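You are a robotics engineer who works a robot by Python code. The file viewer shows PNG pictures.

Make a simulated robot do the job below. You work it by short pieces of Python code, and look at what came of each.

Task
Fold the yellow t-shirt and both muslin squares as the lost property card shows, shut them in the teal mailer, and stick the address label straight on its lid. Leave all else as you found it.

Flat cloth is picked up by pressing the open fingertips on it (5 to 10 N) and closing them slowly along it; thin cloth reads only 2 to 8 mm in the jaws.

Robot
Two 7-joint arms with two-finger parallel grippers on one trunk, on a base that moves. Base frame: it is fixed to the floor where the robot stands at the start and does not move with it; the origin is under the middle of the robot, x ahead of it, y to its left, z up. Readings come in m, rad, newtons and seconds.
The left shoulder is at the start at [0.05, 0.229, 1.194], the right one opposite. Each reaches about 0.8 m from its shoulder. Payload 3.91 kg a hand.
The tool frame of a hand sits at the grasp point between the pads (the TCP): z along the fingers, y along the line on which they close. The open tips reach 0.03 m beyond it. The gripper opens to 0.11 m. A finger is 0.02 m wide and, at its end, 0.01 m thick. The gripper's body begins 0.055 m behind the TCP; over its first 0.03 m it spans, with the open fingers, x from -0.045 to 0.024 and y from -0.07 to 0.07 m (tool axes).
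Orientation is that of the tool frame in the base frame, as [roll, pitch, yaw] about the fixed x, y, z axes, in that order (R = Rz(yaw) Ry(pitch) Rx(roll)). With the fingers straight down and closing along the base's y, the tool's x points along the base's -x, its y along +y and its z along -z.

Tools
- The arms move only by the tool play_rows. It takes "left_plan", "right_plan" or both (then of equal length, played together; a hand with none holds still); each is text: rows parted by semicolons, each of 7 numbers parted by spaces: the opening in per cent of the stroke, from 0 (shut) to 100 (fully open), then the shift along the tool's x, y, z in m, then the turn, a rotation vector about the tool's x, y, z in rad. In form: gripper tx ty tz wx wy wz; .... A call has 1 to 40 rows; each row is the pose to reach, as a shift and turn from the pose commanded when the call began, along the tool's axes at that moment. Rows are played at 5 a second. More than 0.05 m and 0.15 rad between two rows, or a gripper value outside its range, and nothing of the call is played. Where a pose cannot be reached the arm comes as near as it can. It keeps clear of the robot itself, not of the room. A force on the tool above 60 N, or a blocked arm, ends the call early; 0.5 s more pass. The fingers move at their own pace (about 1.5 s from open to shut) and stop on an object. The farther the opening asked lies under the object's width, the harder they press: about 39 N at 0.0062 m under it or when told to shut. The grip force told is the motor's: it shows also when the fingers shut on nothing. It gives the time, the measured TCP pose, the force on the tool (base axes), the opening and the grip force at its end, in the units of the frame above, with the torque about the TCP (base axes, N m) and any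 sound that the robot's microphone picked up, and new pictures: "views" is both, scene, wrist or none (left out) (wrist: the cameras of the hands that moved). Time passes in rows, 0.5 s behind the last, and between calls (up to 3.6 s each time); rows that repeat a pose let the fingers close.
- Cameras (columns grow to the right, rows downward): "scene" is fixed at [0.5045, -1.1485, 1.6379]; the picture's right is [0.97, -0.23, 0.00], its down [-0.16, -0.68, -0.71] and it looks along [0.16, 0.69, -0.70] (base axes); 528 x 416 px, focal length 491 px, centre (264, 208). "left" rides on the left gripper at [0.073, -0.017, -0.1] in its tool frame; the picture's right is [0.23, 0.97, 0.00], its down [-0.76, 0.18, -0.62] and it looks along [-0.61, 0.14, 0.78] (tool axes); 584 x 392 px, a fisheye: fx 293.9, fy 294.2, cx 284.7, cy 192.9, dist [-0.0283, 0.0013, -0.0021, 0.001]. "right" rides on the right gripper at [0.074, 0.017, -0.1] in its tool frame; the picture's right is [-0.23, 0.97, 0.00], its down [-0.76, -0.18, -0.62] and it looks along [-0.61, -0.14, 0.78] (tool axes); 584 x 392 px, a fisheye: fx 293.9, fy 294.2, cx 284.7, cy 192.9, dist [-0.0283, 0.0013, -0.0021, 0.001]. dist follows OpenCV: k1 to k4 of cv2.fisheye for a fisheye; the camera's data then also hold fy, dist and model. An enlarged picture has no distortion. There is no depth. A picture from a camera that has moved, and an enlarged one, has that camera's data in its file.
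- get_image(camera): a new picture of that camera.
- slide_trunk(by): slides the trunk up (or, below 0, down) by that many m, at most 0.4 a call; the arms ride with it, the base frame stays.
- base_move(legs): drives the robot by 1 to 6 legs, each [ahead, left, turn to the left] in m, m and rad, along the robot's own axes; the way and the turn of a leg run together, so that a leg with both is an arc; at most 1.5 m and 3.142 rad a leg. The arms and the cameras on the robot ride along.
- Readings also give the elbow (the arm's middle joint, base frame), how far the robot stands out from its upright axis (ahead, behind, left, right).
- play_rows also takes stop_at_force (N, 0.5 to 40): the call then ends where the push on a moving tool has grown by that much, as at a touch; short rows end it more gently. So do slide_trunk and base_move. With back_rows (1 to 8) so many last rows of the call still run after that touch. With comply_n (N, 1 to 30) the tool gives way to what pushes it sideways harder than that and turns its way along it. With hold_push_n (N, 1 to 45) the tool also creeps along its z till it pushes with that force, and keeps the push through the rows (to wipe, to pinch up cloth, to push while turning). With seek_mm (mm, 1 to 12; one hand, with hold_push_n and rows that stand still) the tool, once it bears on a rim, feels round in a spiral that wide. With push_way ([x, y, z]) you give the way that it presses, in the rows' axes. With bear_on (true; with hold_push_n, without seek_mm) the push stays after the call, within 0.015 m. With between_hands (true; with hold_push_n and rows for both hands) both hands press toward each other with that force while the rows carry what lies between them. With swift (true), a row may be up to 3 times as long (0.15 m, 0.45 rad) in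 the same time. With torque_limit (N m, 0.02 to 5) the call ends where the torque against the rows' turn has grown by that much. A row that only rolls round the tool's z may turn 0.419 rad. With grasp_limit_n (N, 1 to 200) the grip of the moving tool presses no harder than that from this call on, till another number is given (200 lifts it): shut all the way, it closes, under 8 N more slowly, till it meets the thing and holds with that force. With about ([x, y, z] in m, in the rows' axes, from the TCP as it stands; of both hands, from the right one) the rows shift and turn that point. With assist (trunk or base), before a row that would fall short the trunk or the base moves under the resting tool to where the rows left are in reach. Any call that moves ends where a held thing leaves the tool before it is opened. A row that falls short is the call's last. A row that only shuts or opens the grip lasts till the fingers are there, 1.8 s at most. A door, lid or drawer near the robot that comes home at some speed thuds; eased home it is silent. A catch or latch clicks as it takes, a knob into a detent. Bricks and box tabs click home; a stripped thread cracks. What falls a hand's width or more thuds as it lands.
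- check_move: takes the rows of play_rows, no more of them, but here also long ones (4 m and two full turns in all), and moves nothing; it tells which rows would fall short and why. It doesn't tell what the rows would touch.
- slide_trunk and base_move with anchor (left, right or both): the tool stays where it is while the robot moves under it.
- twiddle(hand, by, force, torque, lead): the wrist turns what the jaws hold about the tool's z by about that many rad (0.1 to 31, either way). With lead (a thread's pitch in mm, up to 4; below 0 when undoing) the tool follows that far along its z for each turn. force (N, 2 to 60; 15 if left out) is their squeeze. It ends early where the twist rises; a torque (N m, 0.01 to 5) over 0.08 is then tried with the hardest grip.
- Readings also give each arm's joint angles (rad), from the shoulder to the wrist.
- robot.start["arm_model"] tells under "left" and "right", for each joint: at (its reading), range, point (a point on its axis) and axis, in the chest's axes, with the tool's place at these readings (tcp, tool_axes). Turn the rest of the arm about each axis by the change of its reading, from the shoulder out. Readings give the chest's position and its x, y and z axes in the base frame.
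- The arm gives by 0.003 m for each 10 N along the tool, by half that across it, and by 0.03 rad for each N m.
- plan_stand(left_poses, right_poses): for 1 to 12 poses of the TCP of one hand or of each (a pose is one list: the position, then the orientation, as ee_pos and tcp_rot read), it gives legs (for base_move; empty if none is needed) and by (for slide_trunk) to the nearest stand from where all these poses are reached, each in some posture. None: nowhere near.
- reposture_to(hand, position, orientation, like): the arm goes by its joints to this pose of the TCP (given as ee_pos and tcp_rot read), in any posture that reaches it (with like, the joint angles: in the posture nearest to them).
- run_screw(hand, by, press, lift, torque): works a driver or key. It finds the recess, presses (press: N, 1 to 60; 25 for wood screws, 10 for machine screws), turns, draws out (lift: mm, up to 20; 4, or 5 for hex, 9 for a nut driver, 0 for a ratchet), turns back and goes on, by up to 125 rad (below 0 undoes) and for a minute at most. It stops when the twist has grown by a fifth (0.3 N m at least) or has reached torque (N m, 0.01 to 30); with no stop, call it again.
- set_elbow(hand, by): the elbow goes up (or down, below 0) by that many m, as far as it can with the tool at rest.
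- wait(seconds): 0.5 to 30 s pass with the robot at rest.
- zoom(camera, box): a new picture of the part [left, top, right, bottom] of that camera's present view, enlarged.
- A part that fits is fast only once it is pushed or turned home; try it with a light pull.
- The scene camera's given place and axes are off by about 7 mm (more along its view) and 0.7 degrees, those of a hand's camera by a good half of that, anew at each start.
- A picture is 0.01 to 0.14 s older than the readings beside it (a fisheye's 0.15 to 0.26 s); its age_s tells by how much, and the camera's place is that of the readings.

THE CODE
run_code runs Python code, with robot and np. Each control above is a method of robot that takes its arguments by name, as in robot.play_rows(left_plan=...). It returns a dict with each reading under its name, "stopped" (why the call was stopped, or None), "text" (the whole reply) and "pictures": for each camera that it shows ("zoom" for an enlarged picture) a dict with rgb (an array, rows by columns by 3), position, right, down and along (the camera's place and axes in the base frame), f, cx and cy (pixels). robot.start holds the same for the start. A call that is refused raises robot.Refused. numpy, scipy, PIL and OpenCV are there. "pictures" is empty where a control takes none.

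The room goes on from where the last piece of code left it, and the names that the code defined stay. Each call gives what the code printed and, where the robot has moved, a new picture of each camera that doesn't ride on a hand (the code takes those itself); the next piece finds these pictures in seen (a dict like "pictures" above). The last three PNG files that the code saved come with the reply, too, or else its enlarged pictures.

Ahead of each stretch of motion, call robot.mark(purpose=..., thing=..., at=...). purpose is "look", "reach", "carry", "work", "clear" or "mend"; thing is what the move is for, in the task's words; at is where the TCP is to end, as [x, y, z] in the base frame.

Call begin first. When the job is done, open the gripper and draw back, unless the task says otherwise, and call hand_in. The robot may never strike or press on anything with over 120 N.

Request:
begin()

```text
The code runs in /workdir/runs/start0.
t: 0.0
left_ee_pos: [0.3538, -0.0282, 1.1446]
left_tcp_rot: [3.14, 0.005, -3.138]
left_ft_force: [0.0, 0.0, 0.0]
left_moment: [0.0, 0.0, 0.0]
left_finger_gap: 0.1099
left_grip_force: 0.0
left_joint angles: [1.929, 0.197, -1.491, 1.751, -1.201, 1.653, -1.555]
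left_elbow: [0.3381, 0.2701, 1.3031]
right_ee_pos: [0.3017, -0.3726, 1.1323]
right_tcp_rot: [-3.14, 0.002, -3.135]
right_ft_force: [0.0, 0.0, 0.0]
right_moment: [0.0, 0.0, 0.0]
right_finger_gap: 0.1099
right_grip_force: 0.0
right_joint angles: [2.616, 1.527, -2.157, 2.185, -1.264, 1.916, -2.45]
right_elbow: [0.0748, -0.5382, 1.215]
trunk travel left (down, up): [-0.414, 0.089]
robot x, y, heading: [-0.0004, -0.0029, 0.004]
stands out: [0.41, 0.3, 0.32, 0.6]
chest position: [0.0001, -0.0002, 1.1939]
chest axes: [[1.0, 0.0, 0.0], [0.0, 1.0, 0.0], [0.0, 0.0, 1.0]]
at 0 s; pictures: scene
```

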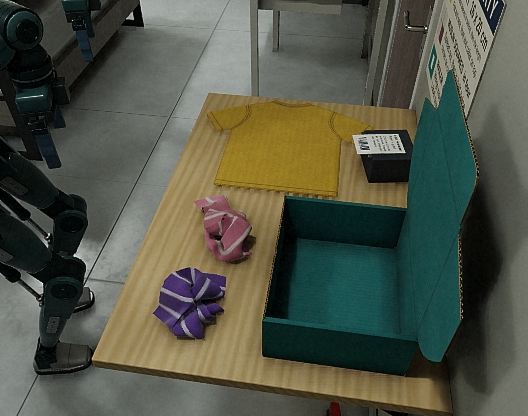

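```python
from PIL import Image
import cv2
print(robot.start.keys())
print(robot.start['text'])
print(robot.start['arm_model'])
def save(p,name,s=1):
    im=Image.fromarray(p['rgb'])
    if s!=1: im=im.resize((int(im.width*s),int(im.height*s)),Image.LANCZOS)
    im.save(name)
for c in ['left','right']:
    r=robot.get_image(camera=c)
    save(r['pictures'][c],c+'.png',2)
    print({k:v for k,v in r['pictures'][c].items() if k!='rgb'})
r=robot.get_image(camera='scene')
print({k:v for k,v in r['pictures']['scene'].items() if k!='rgb'})
save(r['pictures']['scene'],'scene.png',2.5)
```

```text
dict_keys(['stopped', 'text', 't', 'left_ee_pos', 'left_tcp_rot', 'left_ft_force', 'left_moment', 'left_finger_gap', 'left_grip_force', 'left_joint angles', 'left_elbow', 'right_ee_pos', 'right_tcp_rot', 'right_ft_force', 'right_moment', 'right_finger_gap', 'right_grip_force', 'right_joint angles', 'right_elbow', 'trunk travel left (down, up)', 'robot x, y, heading', 'stands out', 'chest position', 'chest axes', 'pictures', 'arm_model'])
t: 0.0
left_ee_pos: [0.3538, -0.0282, 1.1446]
left_tcp_rot: [3.14, 0.005, -3.138]
left_ft_force: [0.0, 0.0, 0.0]
left_moment: [0.0, 0.0, 0.0]
left_finger_gap: 0.1099
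left_grip_force: 0.0
left_joint angles: [1.929, 0.197, -1.491, 1.751, -1.201, 1.653, -1.555]
left_elbow: [0.3381, 0.2701, 1.3031]
right_ee_pos: [0.3017, -0.3726, 1.1323]
right_tcp_rot: [-3.14, 0.002, -3.135]
right_ft_force: [0.0, 0.0, 0.0]
right_moment: [0.0, 0.0, 0.0]
right_finger_gap: 0.1099
right_grip_force: 0.0
right_joint angles: [2.616, 1.527, -2.157, 2.185, -1.264, 1.916, -2.45]
right_elbow: [0.0748, -0.5382, 1.215]
trunk travel left (down, up): [-0.414, 0.089]
robot x, y, heading: [-0.0004, -0.0029, 0.004]
stands out: [0.41, 0.3, 0.32, 0.6]
chest position: [0.0001, -0.0002, 1.1939]
chest axes: [[1.0, 0.0, 0.0], [0.0, 1.0, 0.0], [0.0, 0.0, 1.0]]
{'left': {'at': [1.92911, 0.19687, -1.49086, 1.75022, -1.20148, 1.65195, -1.55509], 'range': [[-1.15192, 2.96706], [-0.40143, 2.56563], [-2.56563, 2.56563], [0.03491, 2.51327], [-2.86234, 2.86234], [-2.00713, 2.00713], [-3.00197, 3.00197]], 'point': [[0.05, 0.1646, 0.0], [0.05, 0.229, 0.0], [0.1354, 0.2472, 0.032], [0.3378, 0.2701, 0.1095], [0.3553, 0.1748, 0.1244], [0.3529, -0.0286, 0.1406], [0.3531, -0.0285, 0.0856]], 'axis': [[0.0, -1.0, 0.0], [-0.3507, 0.0, 0.9365], [-0.9184, -0.1956, -0.3439], [0.3642, -0.0783, -0.928], [0.0118, 0.9968, -0.0795], [0.9999, -0.0115, 0.0045], [-0.0045, -0.0015, 1.0]], 'slides': [False, False, False, False, False, False, False], 'tcp': [0.3537, -0.0283, -0.0494], 'tool_axes': [[-1.0, -0.0042, -0.0045], [-0.0042, 1.0, 0.0015], [0.0045, 0.0015, -1.0]]}, 'right': {'at': [2.61695, 1.52646, -2.15723, 2.18428, -1.26344, 1.91707, -2.44992], 'range': [[-1.15192, 2.96706], [-0.40143, 2.56563], [-2.56563, 2.56563], [0.03491, 2.51327], [-2.86234, 2.86234], [-2.00713, 2.00713], [-3.00197, 3.00197]], 'point': [[0.05, -0.1646, 0.0], [0.05, -0.229, 0.0], [0.0521, -0.3219, 0.0036], [0.0748, -0.538, 0.0207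], [0.1546, -0.4958, 0.0591], [0.3014, -0.3723, 0.1285], [0.3015, -0.3723, 0.0735]], 'axis': [[0.0, -1.0, 0.0], [0.8655, 0.0, -0.5009], [0.0222, -0.999, 0.0383], [-0.444, 0.0245, 0.8957], [0.7197, 0.6053, 0.3401], [-0.6431, 0.7657, -0.002], [0.0019, -0.001, -1.0]], 'slides': [False, False, False, False, False, False, False], 'tcp': [0.3017, -0.3725, -0.0615], 'tool_axes': [[-1.0, -0.0069, -0.0019], [-0.0069, 1.0, -0.001], [0.0019, -0.001, -1.0]]}}
{'position': array([ 0.2801, -0.0472,  1.2453]), 'right': array([-2.309e-01,  9.730e-01,  5.000e-04]), 'down': array([0.7578, 0.1795, 0.6274]), 'along': array([ 0.6104,  0.1453, -0.7787]), 'f': 293.9, 'cx': 284.7, 'cy': 192.9, 'fy': 294.2, 'dist': array([-0.0283,  0.0013, -0.0021,  0.001 ]), 'model': 'fisheye', 'age_s': 0.182}
{'position': array([ 0.2278, -0.3564,  1.2327]), 'right': array([ 2.209e-01,  9.753e-01, -2.000e-04]), 'down': array([ 0.7612, -0.1722,  0.6253]), 'along': array([ 0.6098, -0.1383, -0.7804]), 'f': 293.9, 'cx': 284.7, 'cy': 192.9, 'fy': 294.2, 'dist': array([-0.0283,  0.0013, -0.0021,  0.001 ]), 'model': 'fisheye', 'age_s': 0.234}
{'position': array([ 0.5045, -1.1485,  1.6379]), 'right': array([ 0.9739, -0.2271,  0.    ]), 'down': array([-0.1596, -0.6842, -0.7117]), 'along': array([ 0.1616,  0.6931, -0.7025]), 'f': 491.3, 'cx': 264.0, 'cy': 208.0, 'age_s': 0.089}
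at 0 s; pictures: left.png, right.png, scene.png
```

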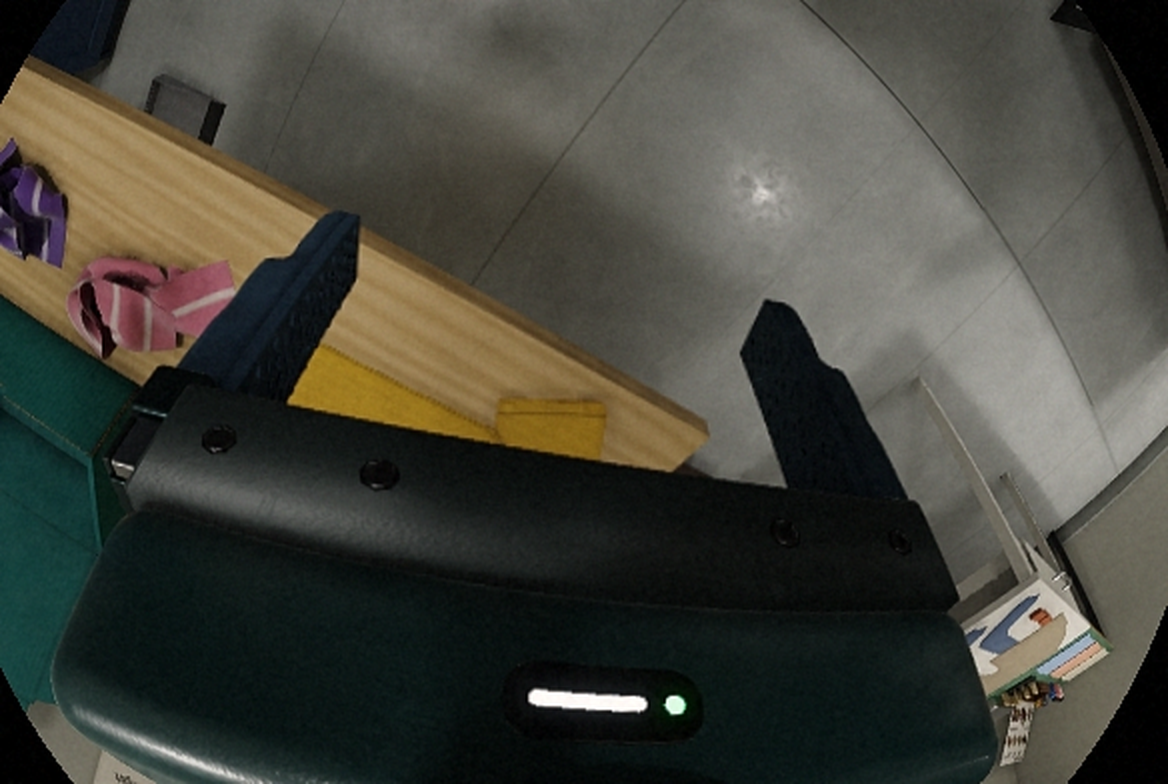

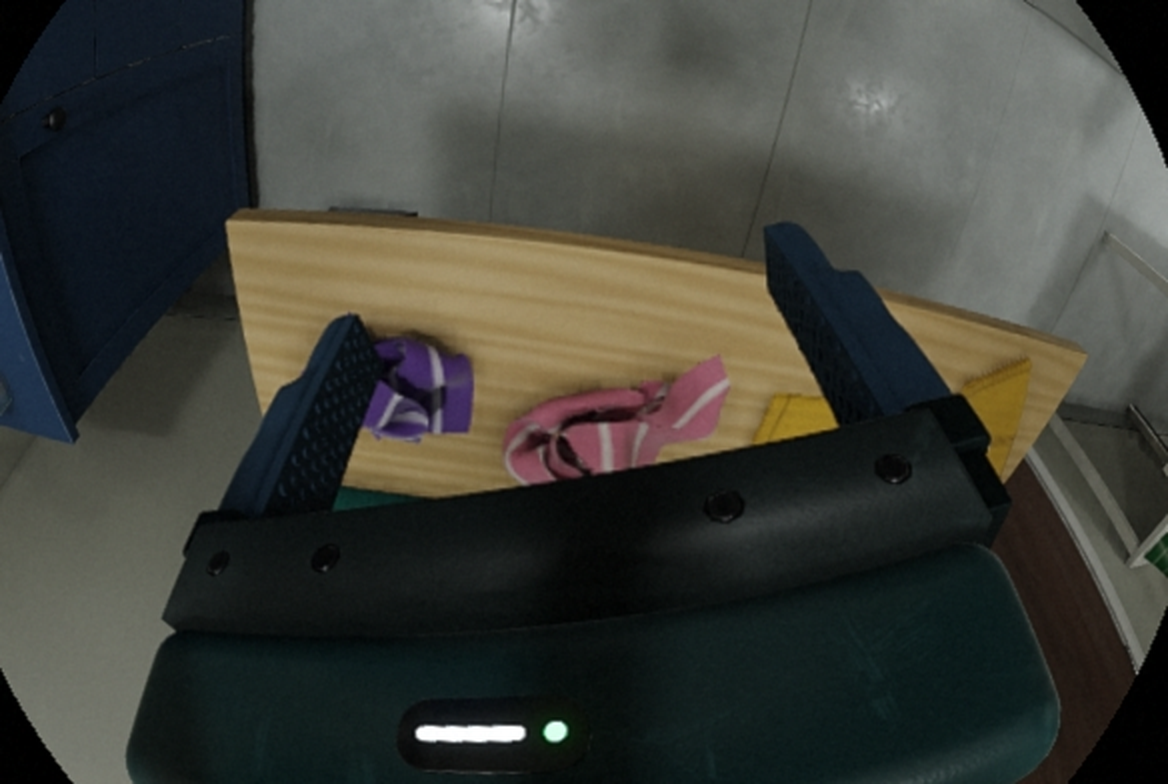

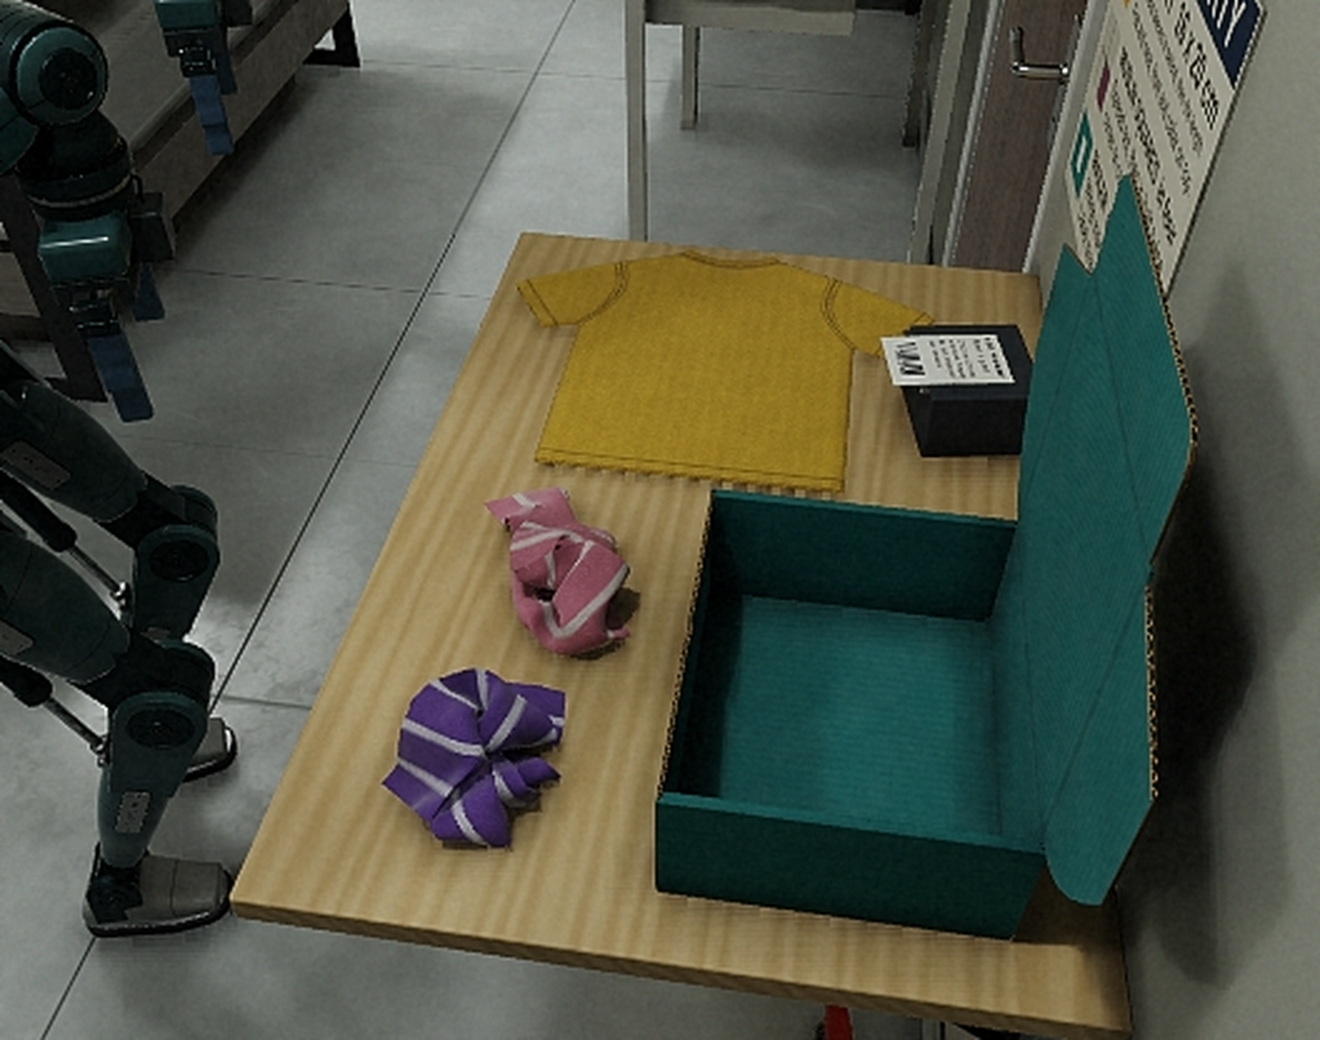

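```python
z1=robot.zoom(camera='scene',box=[410,0,520,130])['pictures']['zoom']; save(z1,'z1.png',1.5)
z2=robot.zoom(camera='scene',box=[335,110,435,190])['pictures']['zoom']; save(z2,'z2.png',1.5)
z3=robot.zoom(camera='scene',box=[240,60,500,390])['pictures']['zoom']; save(z3,'z3.png',1.5)
print(z1['rgb'].shape,z2['rgb'].shape,z3['rgb'].shape)
print({k:v for k,v in z1.items() if k!='rgb'})
```

```text
(416, 528, 3) (416, 528, 3) (416, 528, 3)
{'position': array([ 0.5045, -1.1485,  1.6379]), 'right': array([ 0.9739, -0.2271,  0.    ]), 'down': array([-0.1596, -0.6842, -0.7117]), 'along': array([ 0.1616,  0.6931, -0.7025]), 'f': 1572.2, 'cx': -316.8, 'cy': 665.6, 'age_s': 0.089}
at 0 s; pictures: z1.png, z2.png, z3.png
```

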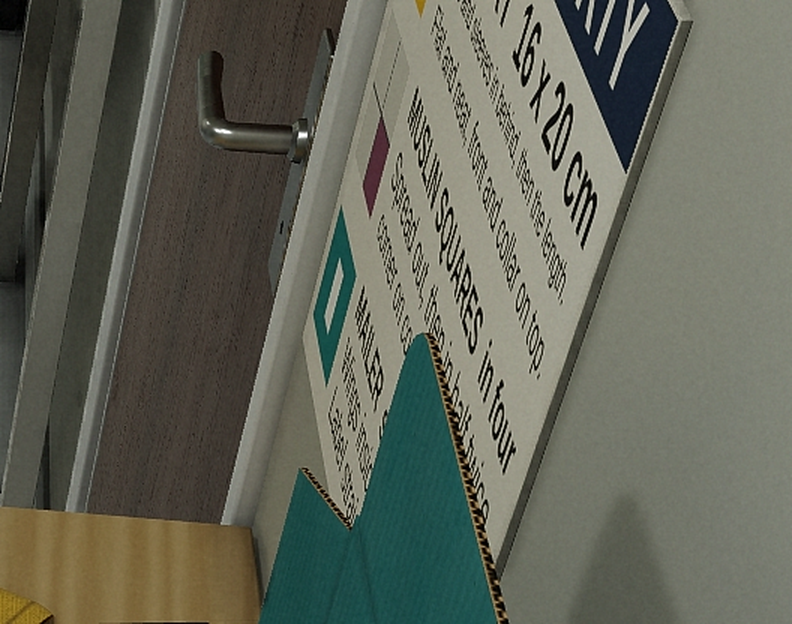

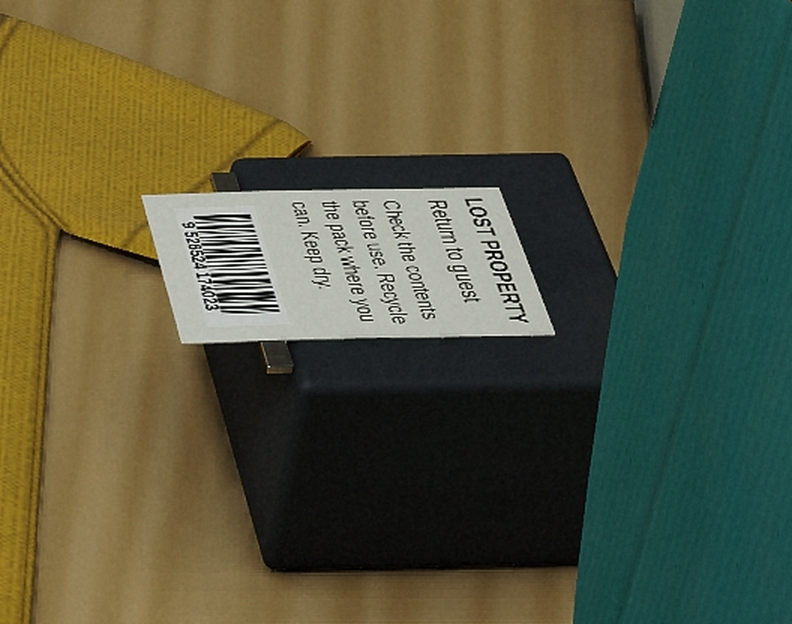

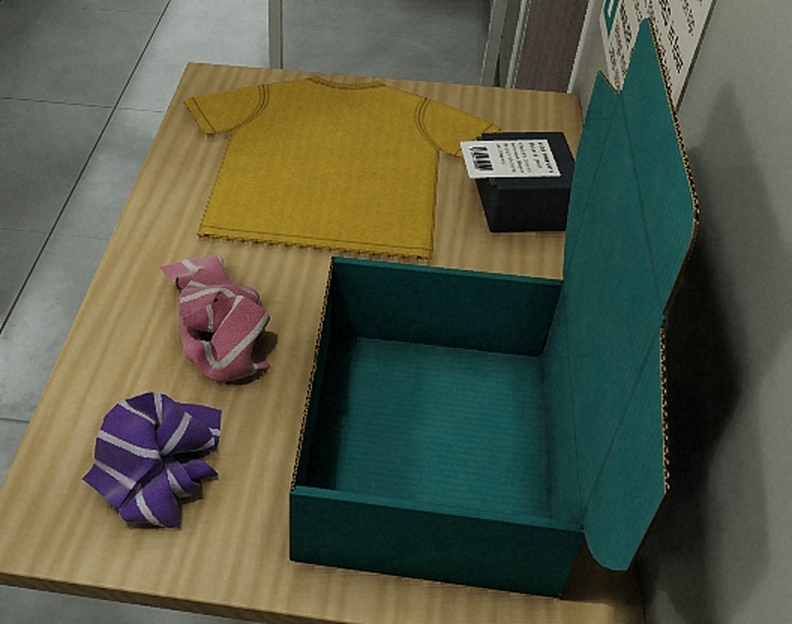

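```python
from scipy.spatial.transform import Rotation as Rot
np.set_printoptions(precision=4,suppress=True,linewidth=150)
def ray(p,u,v):
    if p.get('model')=='fisheye':
        K=np.array([[p['f'],0,p['cx']],[0,p['fy'],p['cy']],[0,0,1.]])
        x=(u-p['cx'])/p['f']; y=(v-p['cy'])/p['fy']; td=np.hypot(x,y); k=p['dist']; th=td
        for _ in range(20):
            th=td/(1+k[0]*th**2+k[1]*th**4+k[2]*th**6+k[3]*th**8)
        s=np.sin(th)/max(td,1e-9)
        d=np.array([x*s,y*s,np.cos(th)])
    else:
        d=np.array([(u-p['cx'])/p['f'],(v-p['cy'])/p.get('fy',p['f']),1.])
    w=d[0]*np.array(p['right'])+d[1]*np.array(p['down'])+d[2]*np.array(p['along'])
    return np.array(p['position']),w/np.linalg.norm(w)
def proj(p,X):
    X=np.asarray(X,float); d=X-np.array(p['position'])
    x=d@np.array(p['right']); y=d@np.array(p['down']); z=d@np.array(p['along'])
    if p.get('model')=='fisheye':
        r=np.hypot(x,y); th=np.arctan2(r,z); k=p['dist']
        td=th*(1+k[0]*th**2+k[1]*th**4+k[2]*th**6+k[3]*th**8)
        s=td/np.maximum(r,1e-9)
        return np.stack([p['cx']+p['f']*x*s,p['cy']+p['fy']*y*s],-1)
    return np.stack([p['cx']+p['f']*x/z,p['cy']+p.get('fy',p['f'])*y/z],-1)
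def onz(p,u,v,z):
    o,d=ray(p,u,v); return o+d*(z-o[2])/d[2]
def onplane(p,u,v,P,n):
    o,d=ray(p,u,v); n=np.array(n,float); return o+d*((np.array(P)-o)@n)/(d@n)
def tri(*obs):
    A=np.zeros((3,3)); b=np.zeros(3); L=[]
    for p,u,v in obs:
        o,d=ray(p,u,v); M=np.eye(3)-np.outer(d,d); A+=M; b+=M@o; L.append((o,M))
    X=np.linalg.solve(A,b)
    return X,[round(float(np.linalg.norm(M@(X-o))),4) for o,M in L]
def img(c): return robot.get_image(camera=c)['pictures'][c]
def zoom(c,box): return robot.zoom(camera=c,box=list(box))['pictures']['zoom']
S0=img('scene'); L0=img('left'); R0=img('right')
print('near right corner',tri((S0,232/2.5,900/2.5),(R0,228/2,221/2)))
print('near left corner',tri((S0,520/2.5,234/2.5),(R0,1086/2,353/2),(L0,709/2,436/2)))
print('sleeve',tri((S0,517/2.5,285/2.5),(R0,1030/2,360/2),(L0,606/2,404/2)))
print('pink corner',tri((S0,485/2.5,502/2.5),(R0,720/2,356/2),(L0,229/2,261/2)))
print('hem',tri((S0,536/2.5,461/2.5),(R0,775/2,395/2)))
```

```text
near right corner (array([ 0.3086, -0.6601,  0.8349]), [0.0019, 0.0019])
near left corner (array([0.637 , 0.1843, 0.8249]), [0.0014, 0.0035, 0.003])
sleeve (array([0.6173, 0.0691, 0.8305]), [0.0028, 0.0031, 0.0013])
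pink corner (array([ 0.535 , -0.2934,  0.8336]), [0.0012, 0.0013, 0.0011])
hem (array([ 0.5907, -0.2454,  0.8335]), [0.0013, 0.0013])
at 0 s; pictures: none, as the robot has not moved
```

```python
from PIL import ImageDraw
ZT=0.831
cs=[onz(S0,u/2.5,v/2.5,ZT) for u,v in [(232,900),(520,234),(1040,273),(1128,1014)]]
print(np.array(cs))
d=cs[1]-cs[0]; print(np.degrees(np.arctan2(d[1],d[0])),np.linalg.norm(d))
d=cs[2]-cs[3]; print(np.degrees(np.arctan2(d[1],d[0])),np.linalg.norm(d))
d=cs[3]-cs[0]; print(np.degrees(np.arctan2(d[1],d[0])),np.linalg.norm(d))
d=cs[2]-cs[1]; print(np.degrees(np.arctan2(d[1],d[0])),np.linalg.norm(d))
TH=np.radians(-21.3)
O=np.array([cs[0][0],cs[0][1],0.])
RT=Rot.from_euler('z',TH).as_matrix()
def W(a,b=None,z=None):
    p=np.array([a,b,z],float) if b is not None else np.array(a,float)
    return O+p@RT.T
def T(X): return (np.array(X)-O)@RT
def ortho(ps,z,ur=(-0.05,0.7),vr=(-0.05,0.98),res=1000,grid=0.05,name=None,pts=None):
    # picture: up = +u (ahead), left = +v
    if isinstance(ps,dict): ps=[ps]
    H=int((ur[1]-ur[0])*res); Wd=int((vr[1]-vr[0])*res)
    uu=ur[1]-(np.arange(H)+.5)/res; vv=vr[1]-(np.arange(Wd)+.5)/res
    U,V=np.meshgrid(uu,vv,indexing='ij')
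    X=W(np.stack([U,V,np.full_like(U,z)],-1))
    out=np.zeros((H,Wd,3),np.uint8)
    for p in ps:
        m=proj(p,X).astype(np.float32)-0.5
        im=cv2.remap(np.ascontiguousarray(p['rgb']),m[...,0],m[...,1],cv2.INTER_CUBIC)
        h,w=p['rgb'].shape[:2]
        ok=(m[...,0]>=0)&(m[...,0]<w-1)&(m[...,1]>=0)&(m[...,1]<h-1)
        out[ok]=im[ok]
    if name:
        im=Image.fromarray(out); dr=ImageDraw.Draw(im,'RGBA')
        if grid:
            for a in np.arange(np.ceil(ur[0]/grid)*grid,ur[1],grid):
                y=(ur[1]-a)*res; dr.line([(0,y),(Wd,y)],fill=(255,255,255,70)); dr.text((2,y-11),'%.2f'%a,fill=(255,255,0,255))
            for b in np.arange(np.ceil(vr[0]/grid)*grid,vr[1],grid):
                x=(vr[1]-b)*res; dr.line([(x,0),(x,H)],fill=(255,255,255,70)); dr.text((x+2,2),'%.2f'%b,fill=(0,255,255,255))
        if pts is not None:
            for q in pts:
                x=(vr[1]-q[1])*res; y=(ur[1]-q[0])*res
                dr.ellipse([x-3,y-3,x+3,y+3],outline=(255,0,0,255))
        im.save(name)
    return out
def zoomT(ur,vr,z=None,cam='scene',margin=4):
    z=ZT if z is None else z
    p=img(cam)
    c=proj(p,W(np.array([[a,b,z] for a in ur for b in vr])))
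    l,t=c.min(0)-margin; r,b=c.max(0)+margin
    h,w=p['rgb'].shape[:2]
    return zoom(cam,[max(0,int(l)),max(0,int(t)),min(w,int(r)+1),min(h,int(b)+1)])
def scene_tiles(ur,vr,z=None,nu=2,nv=3):
    ps=[img('scene')]
    us=np.linspace(*ur,nu+1); vs=np.linspace(*vr,nv+1)
    for i in range(nu):
        for j in range(nv):
            ps.append(zoomT(us[i:i+2],vs[j:j+2],z))
    return ps
ST0=scene_tiles((0,0.62),(0,0.92),nu=3,nv=3)
ortho(ST0,ZT,res=1200,name='top.png')
print(T(np.array(cs)), T([0,0,0]))
```

```text
[[ 0.3059 -0.6583  0.831 ]
 [ 0.6364  0.1718  0.831 ]
 [ 1.2185 -0.0516  0.831 ]
 [ 0.8868 -0.8781  0.831 ]]
68.28630151560891 0.8934711230200277
68.13185512008101 0.8905626314947022
-20.720952990002544 0.6211521193759748
-20.992301680614858 0.6235088993875969
[[0.     0.     0.831 ]
 [0.0065 0.8934 0.831 ]
 [0.63   0.8968 0.831 ]
 [0.6211 0.0063 0.831 ]] [-0.5241  0.5022  0.    ]
at 0 s; pictures: top.png
```

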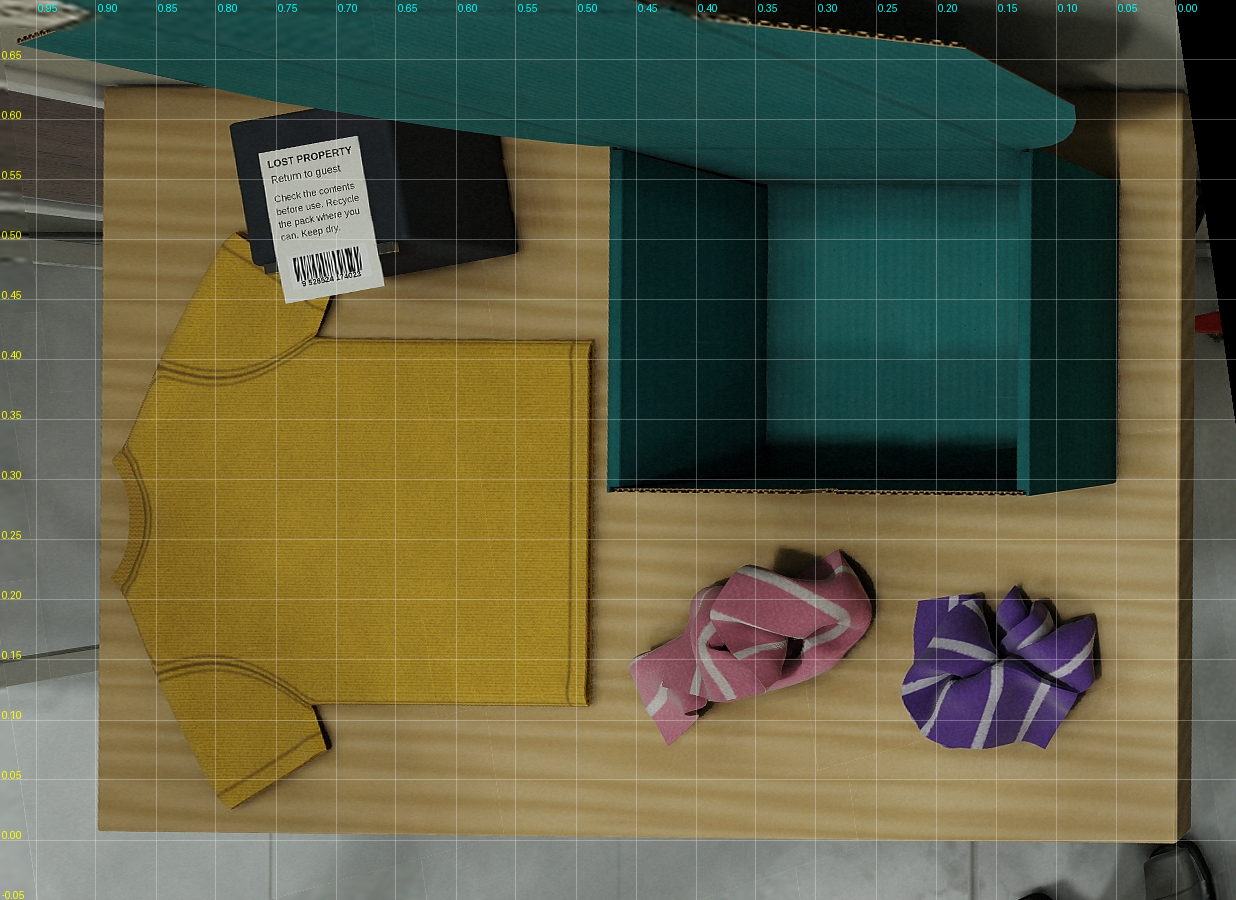

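```python
def orthoP(ps,P0,ex,ey,w,h,res,name):
    # P0: top left; ex right, ey down (world)
    H=int(h*res); Wd=int(w*res)
    a,b=np.meshgrid((np.arange(Wd)+.5)/res,(np.arange(H)+.5)/res)
    X=np.array(P0)+a[...,None]*np.array(ex)+b[...,None]*np.array(ey)
    out=np.zeros((H,Wd,3),np.uint8)
    for p in ps:
        m=proj(p,X).astype(np.float32)-0.5
        im=cv2.remap(np.ascontiguousarray(p['rgb']),m[...,0],m[...,1],cv2.INTER_CUBIC)
        hh,ww=p['rgb'].shape[:2]
        ok=(m[...,0]>=0)&(m[...,0]<ww-1)&(m[...,1]>=0)&(m[...,1]<hh-1)
        out[ok]=im[ok]
    Image.fromarray(out).save(name); return out
zs=[zoom('scene',b) for b in [(420,0,508,70),(420,55,508,125)]]
EU=RT[:,0]; EV=RT[:,1]; EZ=np.array([0,0,1.])
orthoP(zs,W(0.635,0.95,1.35),-EV,-EZ,0.6,0.5,1800,'card.png');
zb=zoom('left',(20,330,160,392)); save(zb,'zb.png')
```

```text
at 0 s; pictures: card.png, zb.png
```

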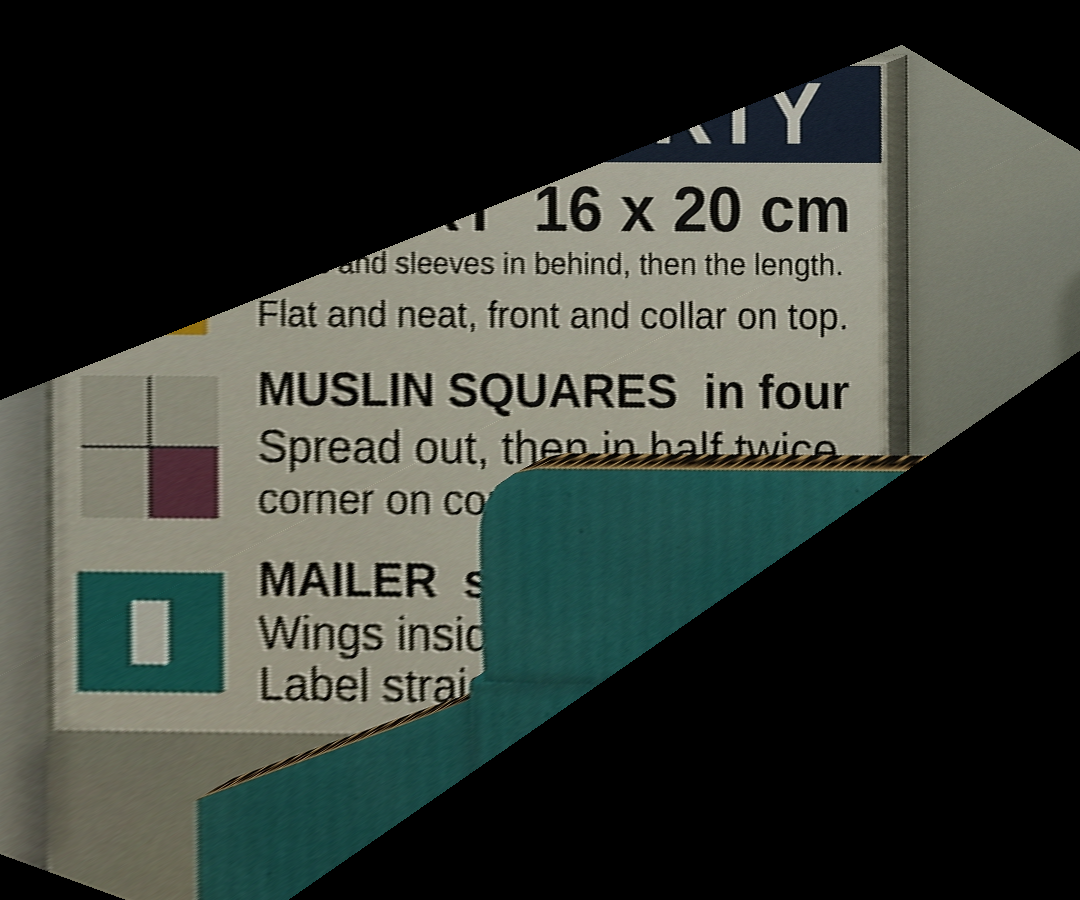

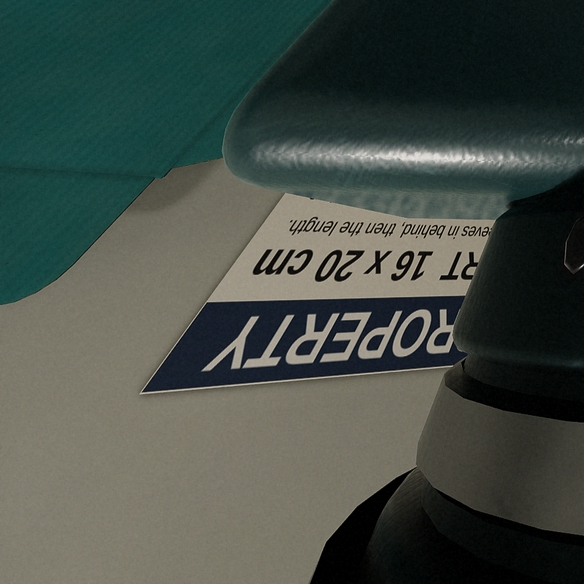

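```python
for c,p in (('left',L0),('right',R0)):
    print(c,proj(p,W(np.array([[0.635,0.92,1.32],[0.635,0.46,1.32],[0.635,0.46,0.94],[0.635,0.92,0.94]]))))
zb=zoom('left',(0,250,160,392)); save(zb,'zb.png',1.3)
zb=zoom('right',(424,250,584,392)); save(zb,'zc.png',1.3)
zb=zoom('right',(0,250,160,392)); save(zb,'zd.png',1.3)
```

```text
left [[212.165  466.2954]
 [ 50.7164 420.7205]
 [ 84.7101 305.7346]
 [221.2516 357.9178]]
right [[461.6999 443.9766]
 [318.1244 477.4481]
 [313.4595 355.5847]
 [441.4501 345.971 ]]
at 0 s; pictures: zb.png, zc.png, zd.png
```

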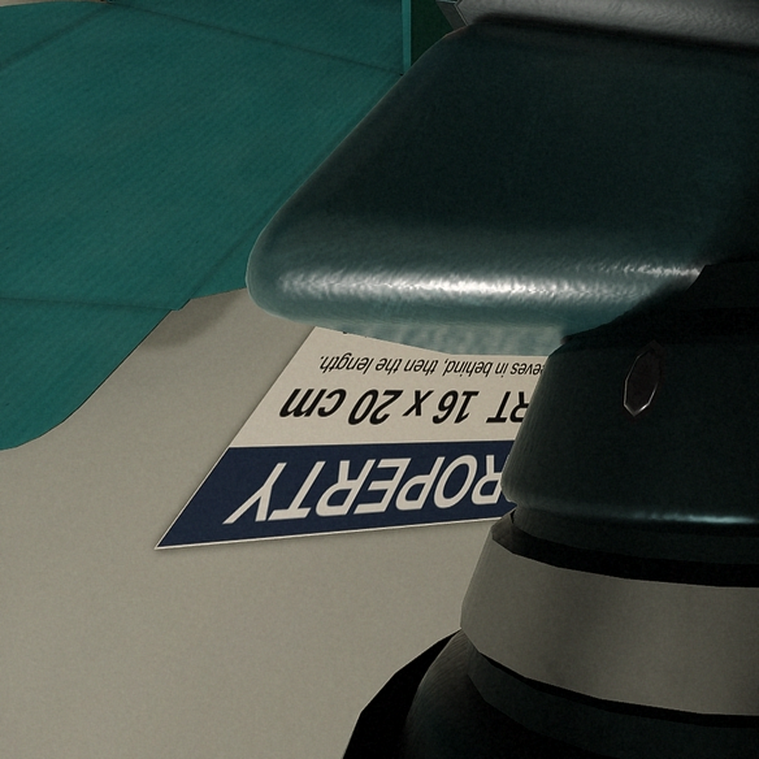

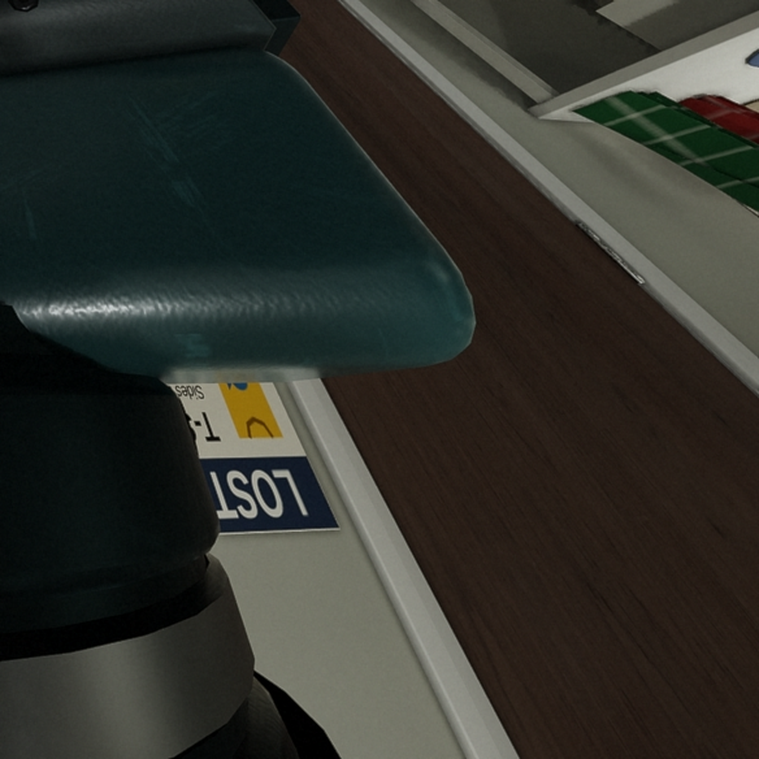

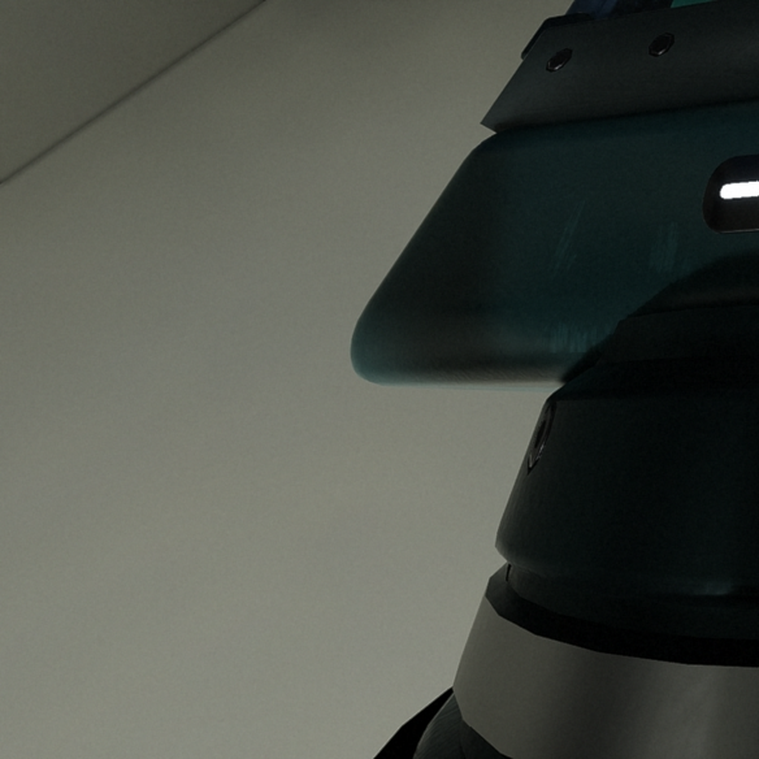

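```python
for nm,(u,v),y in [('r knee front',(200,730),-0.12),('r thigh top',(0,480),-0.12),('l knee front',(220,560),0.12),('l thigh',(80,420),0.12)]:
    print(nm,onplane(S0,u/2.5,v/2.5,[0,y,0],[0,1,0]))
print('toe',onz(S0,232/2.5,900/2.5,0.02),onz(S0,236/2.5,745/2.5,0.02))
print('table foot',T(onz(R0,330/2,208/2,0.03)),T(onz(R0,416/2,212/2,0.03)),T(onz(L0,160/2,75/2,0.03)),T(onz(L0,225/2,105/2,0.03)))
save(zoom('scene',(195,85,375,205)),'z1.png',2)
save(zoom('scene',(395,60,500,215)),'z2.png',2)
save(zoom('scene',(380,200,490,380)),'z3.png',2)
```

```text
r knee front [ 0.1461 -0.12    0.3558]
r thigh top [ 0.0666 -0.12    0.8036]
l knee front [0.1799 0.12   0.4141]
l thigh [0.0817 0.12   0.6828]
toe [ 0.1062 -0.1656  0.02  ] [0.1085 0.1067 0.02  ]
table foot [ 0.3374 -0.2228  0.03  ] [ 0.3323 -0.0149  0.03  ] [ 0.3347 -0.2094  0.03  ] [0.3301 0.0062 0.03  ]
at 0 s; pictures: z1.png, z2.png, z3.png
```

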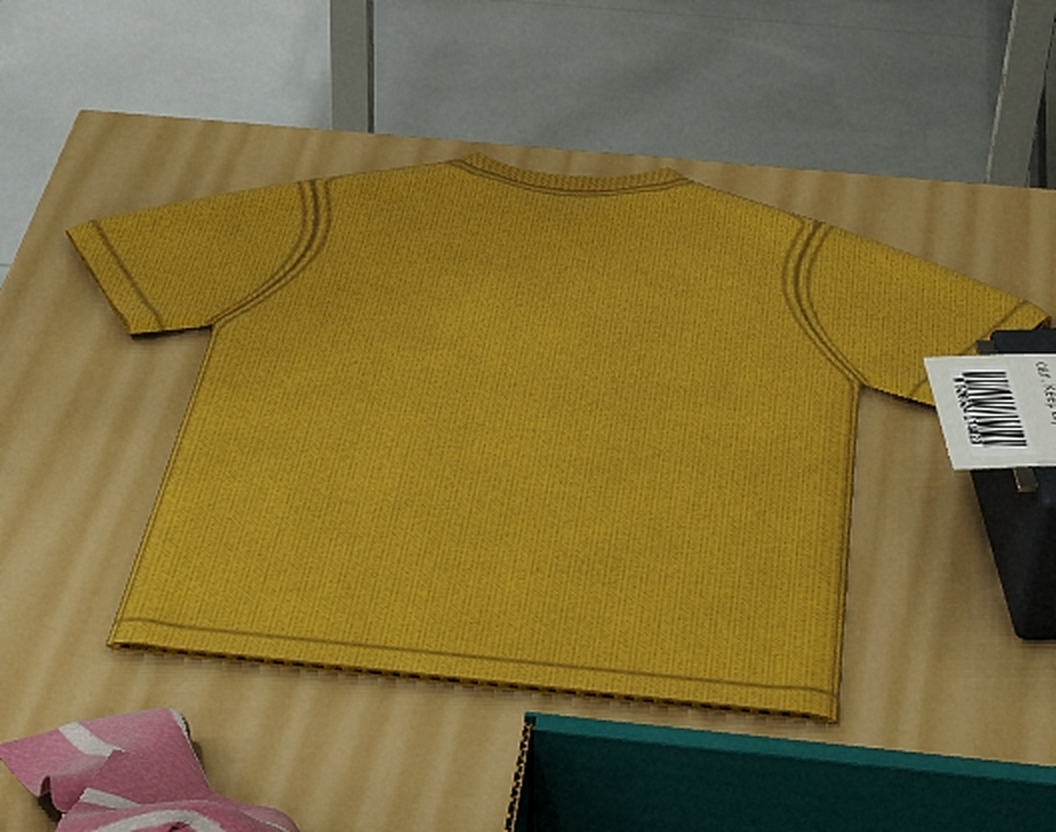

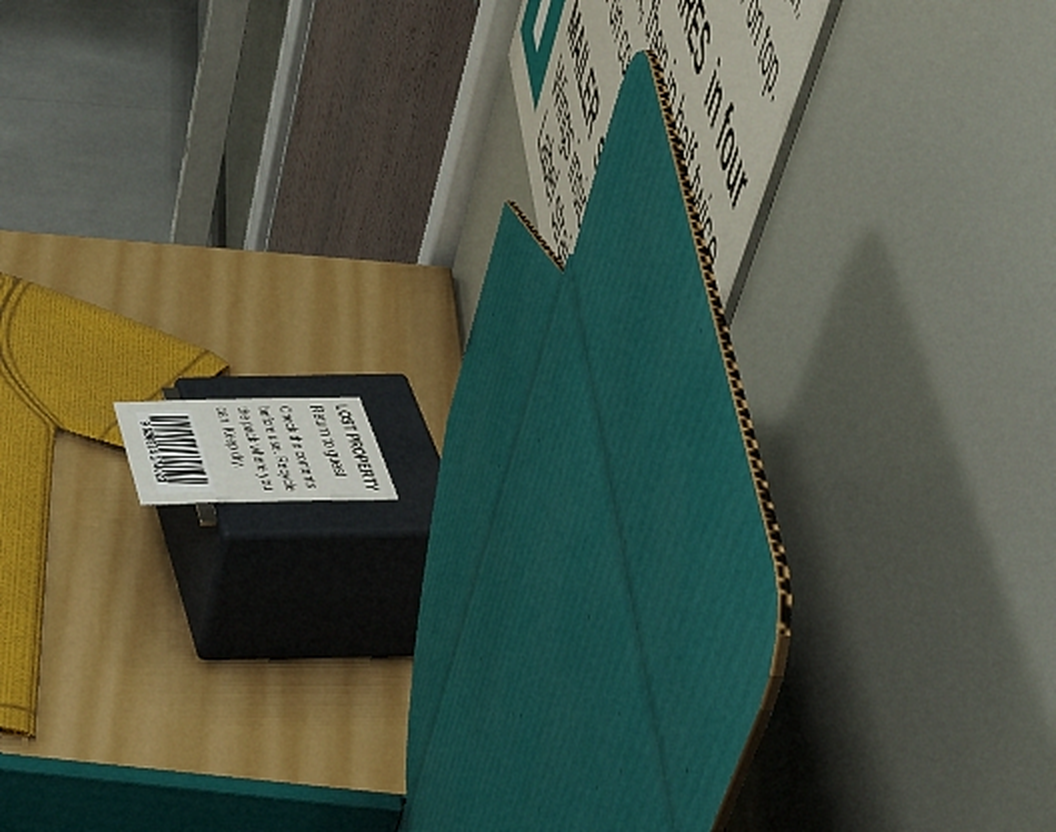

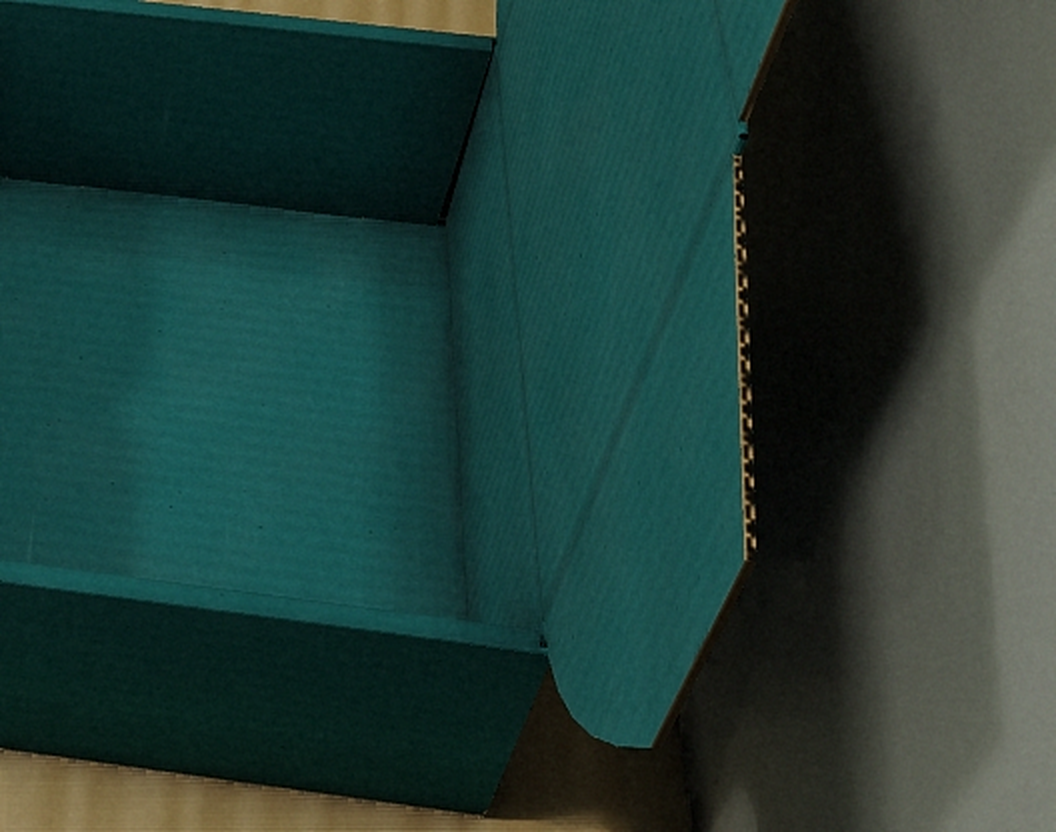

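```python
save(zoom('scene',(180,190,270,270)),'z1.png',2)
save(zoom('scene',(145,262,235,345)),'z2.png',2)
save(zoom('right',(160,140,380,260)),'z3.png',2)
```

```text
at 0 s; pictures: z1.png, z2.png, z3.png
```

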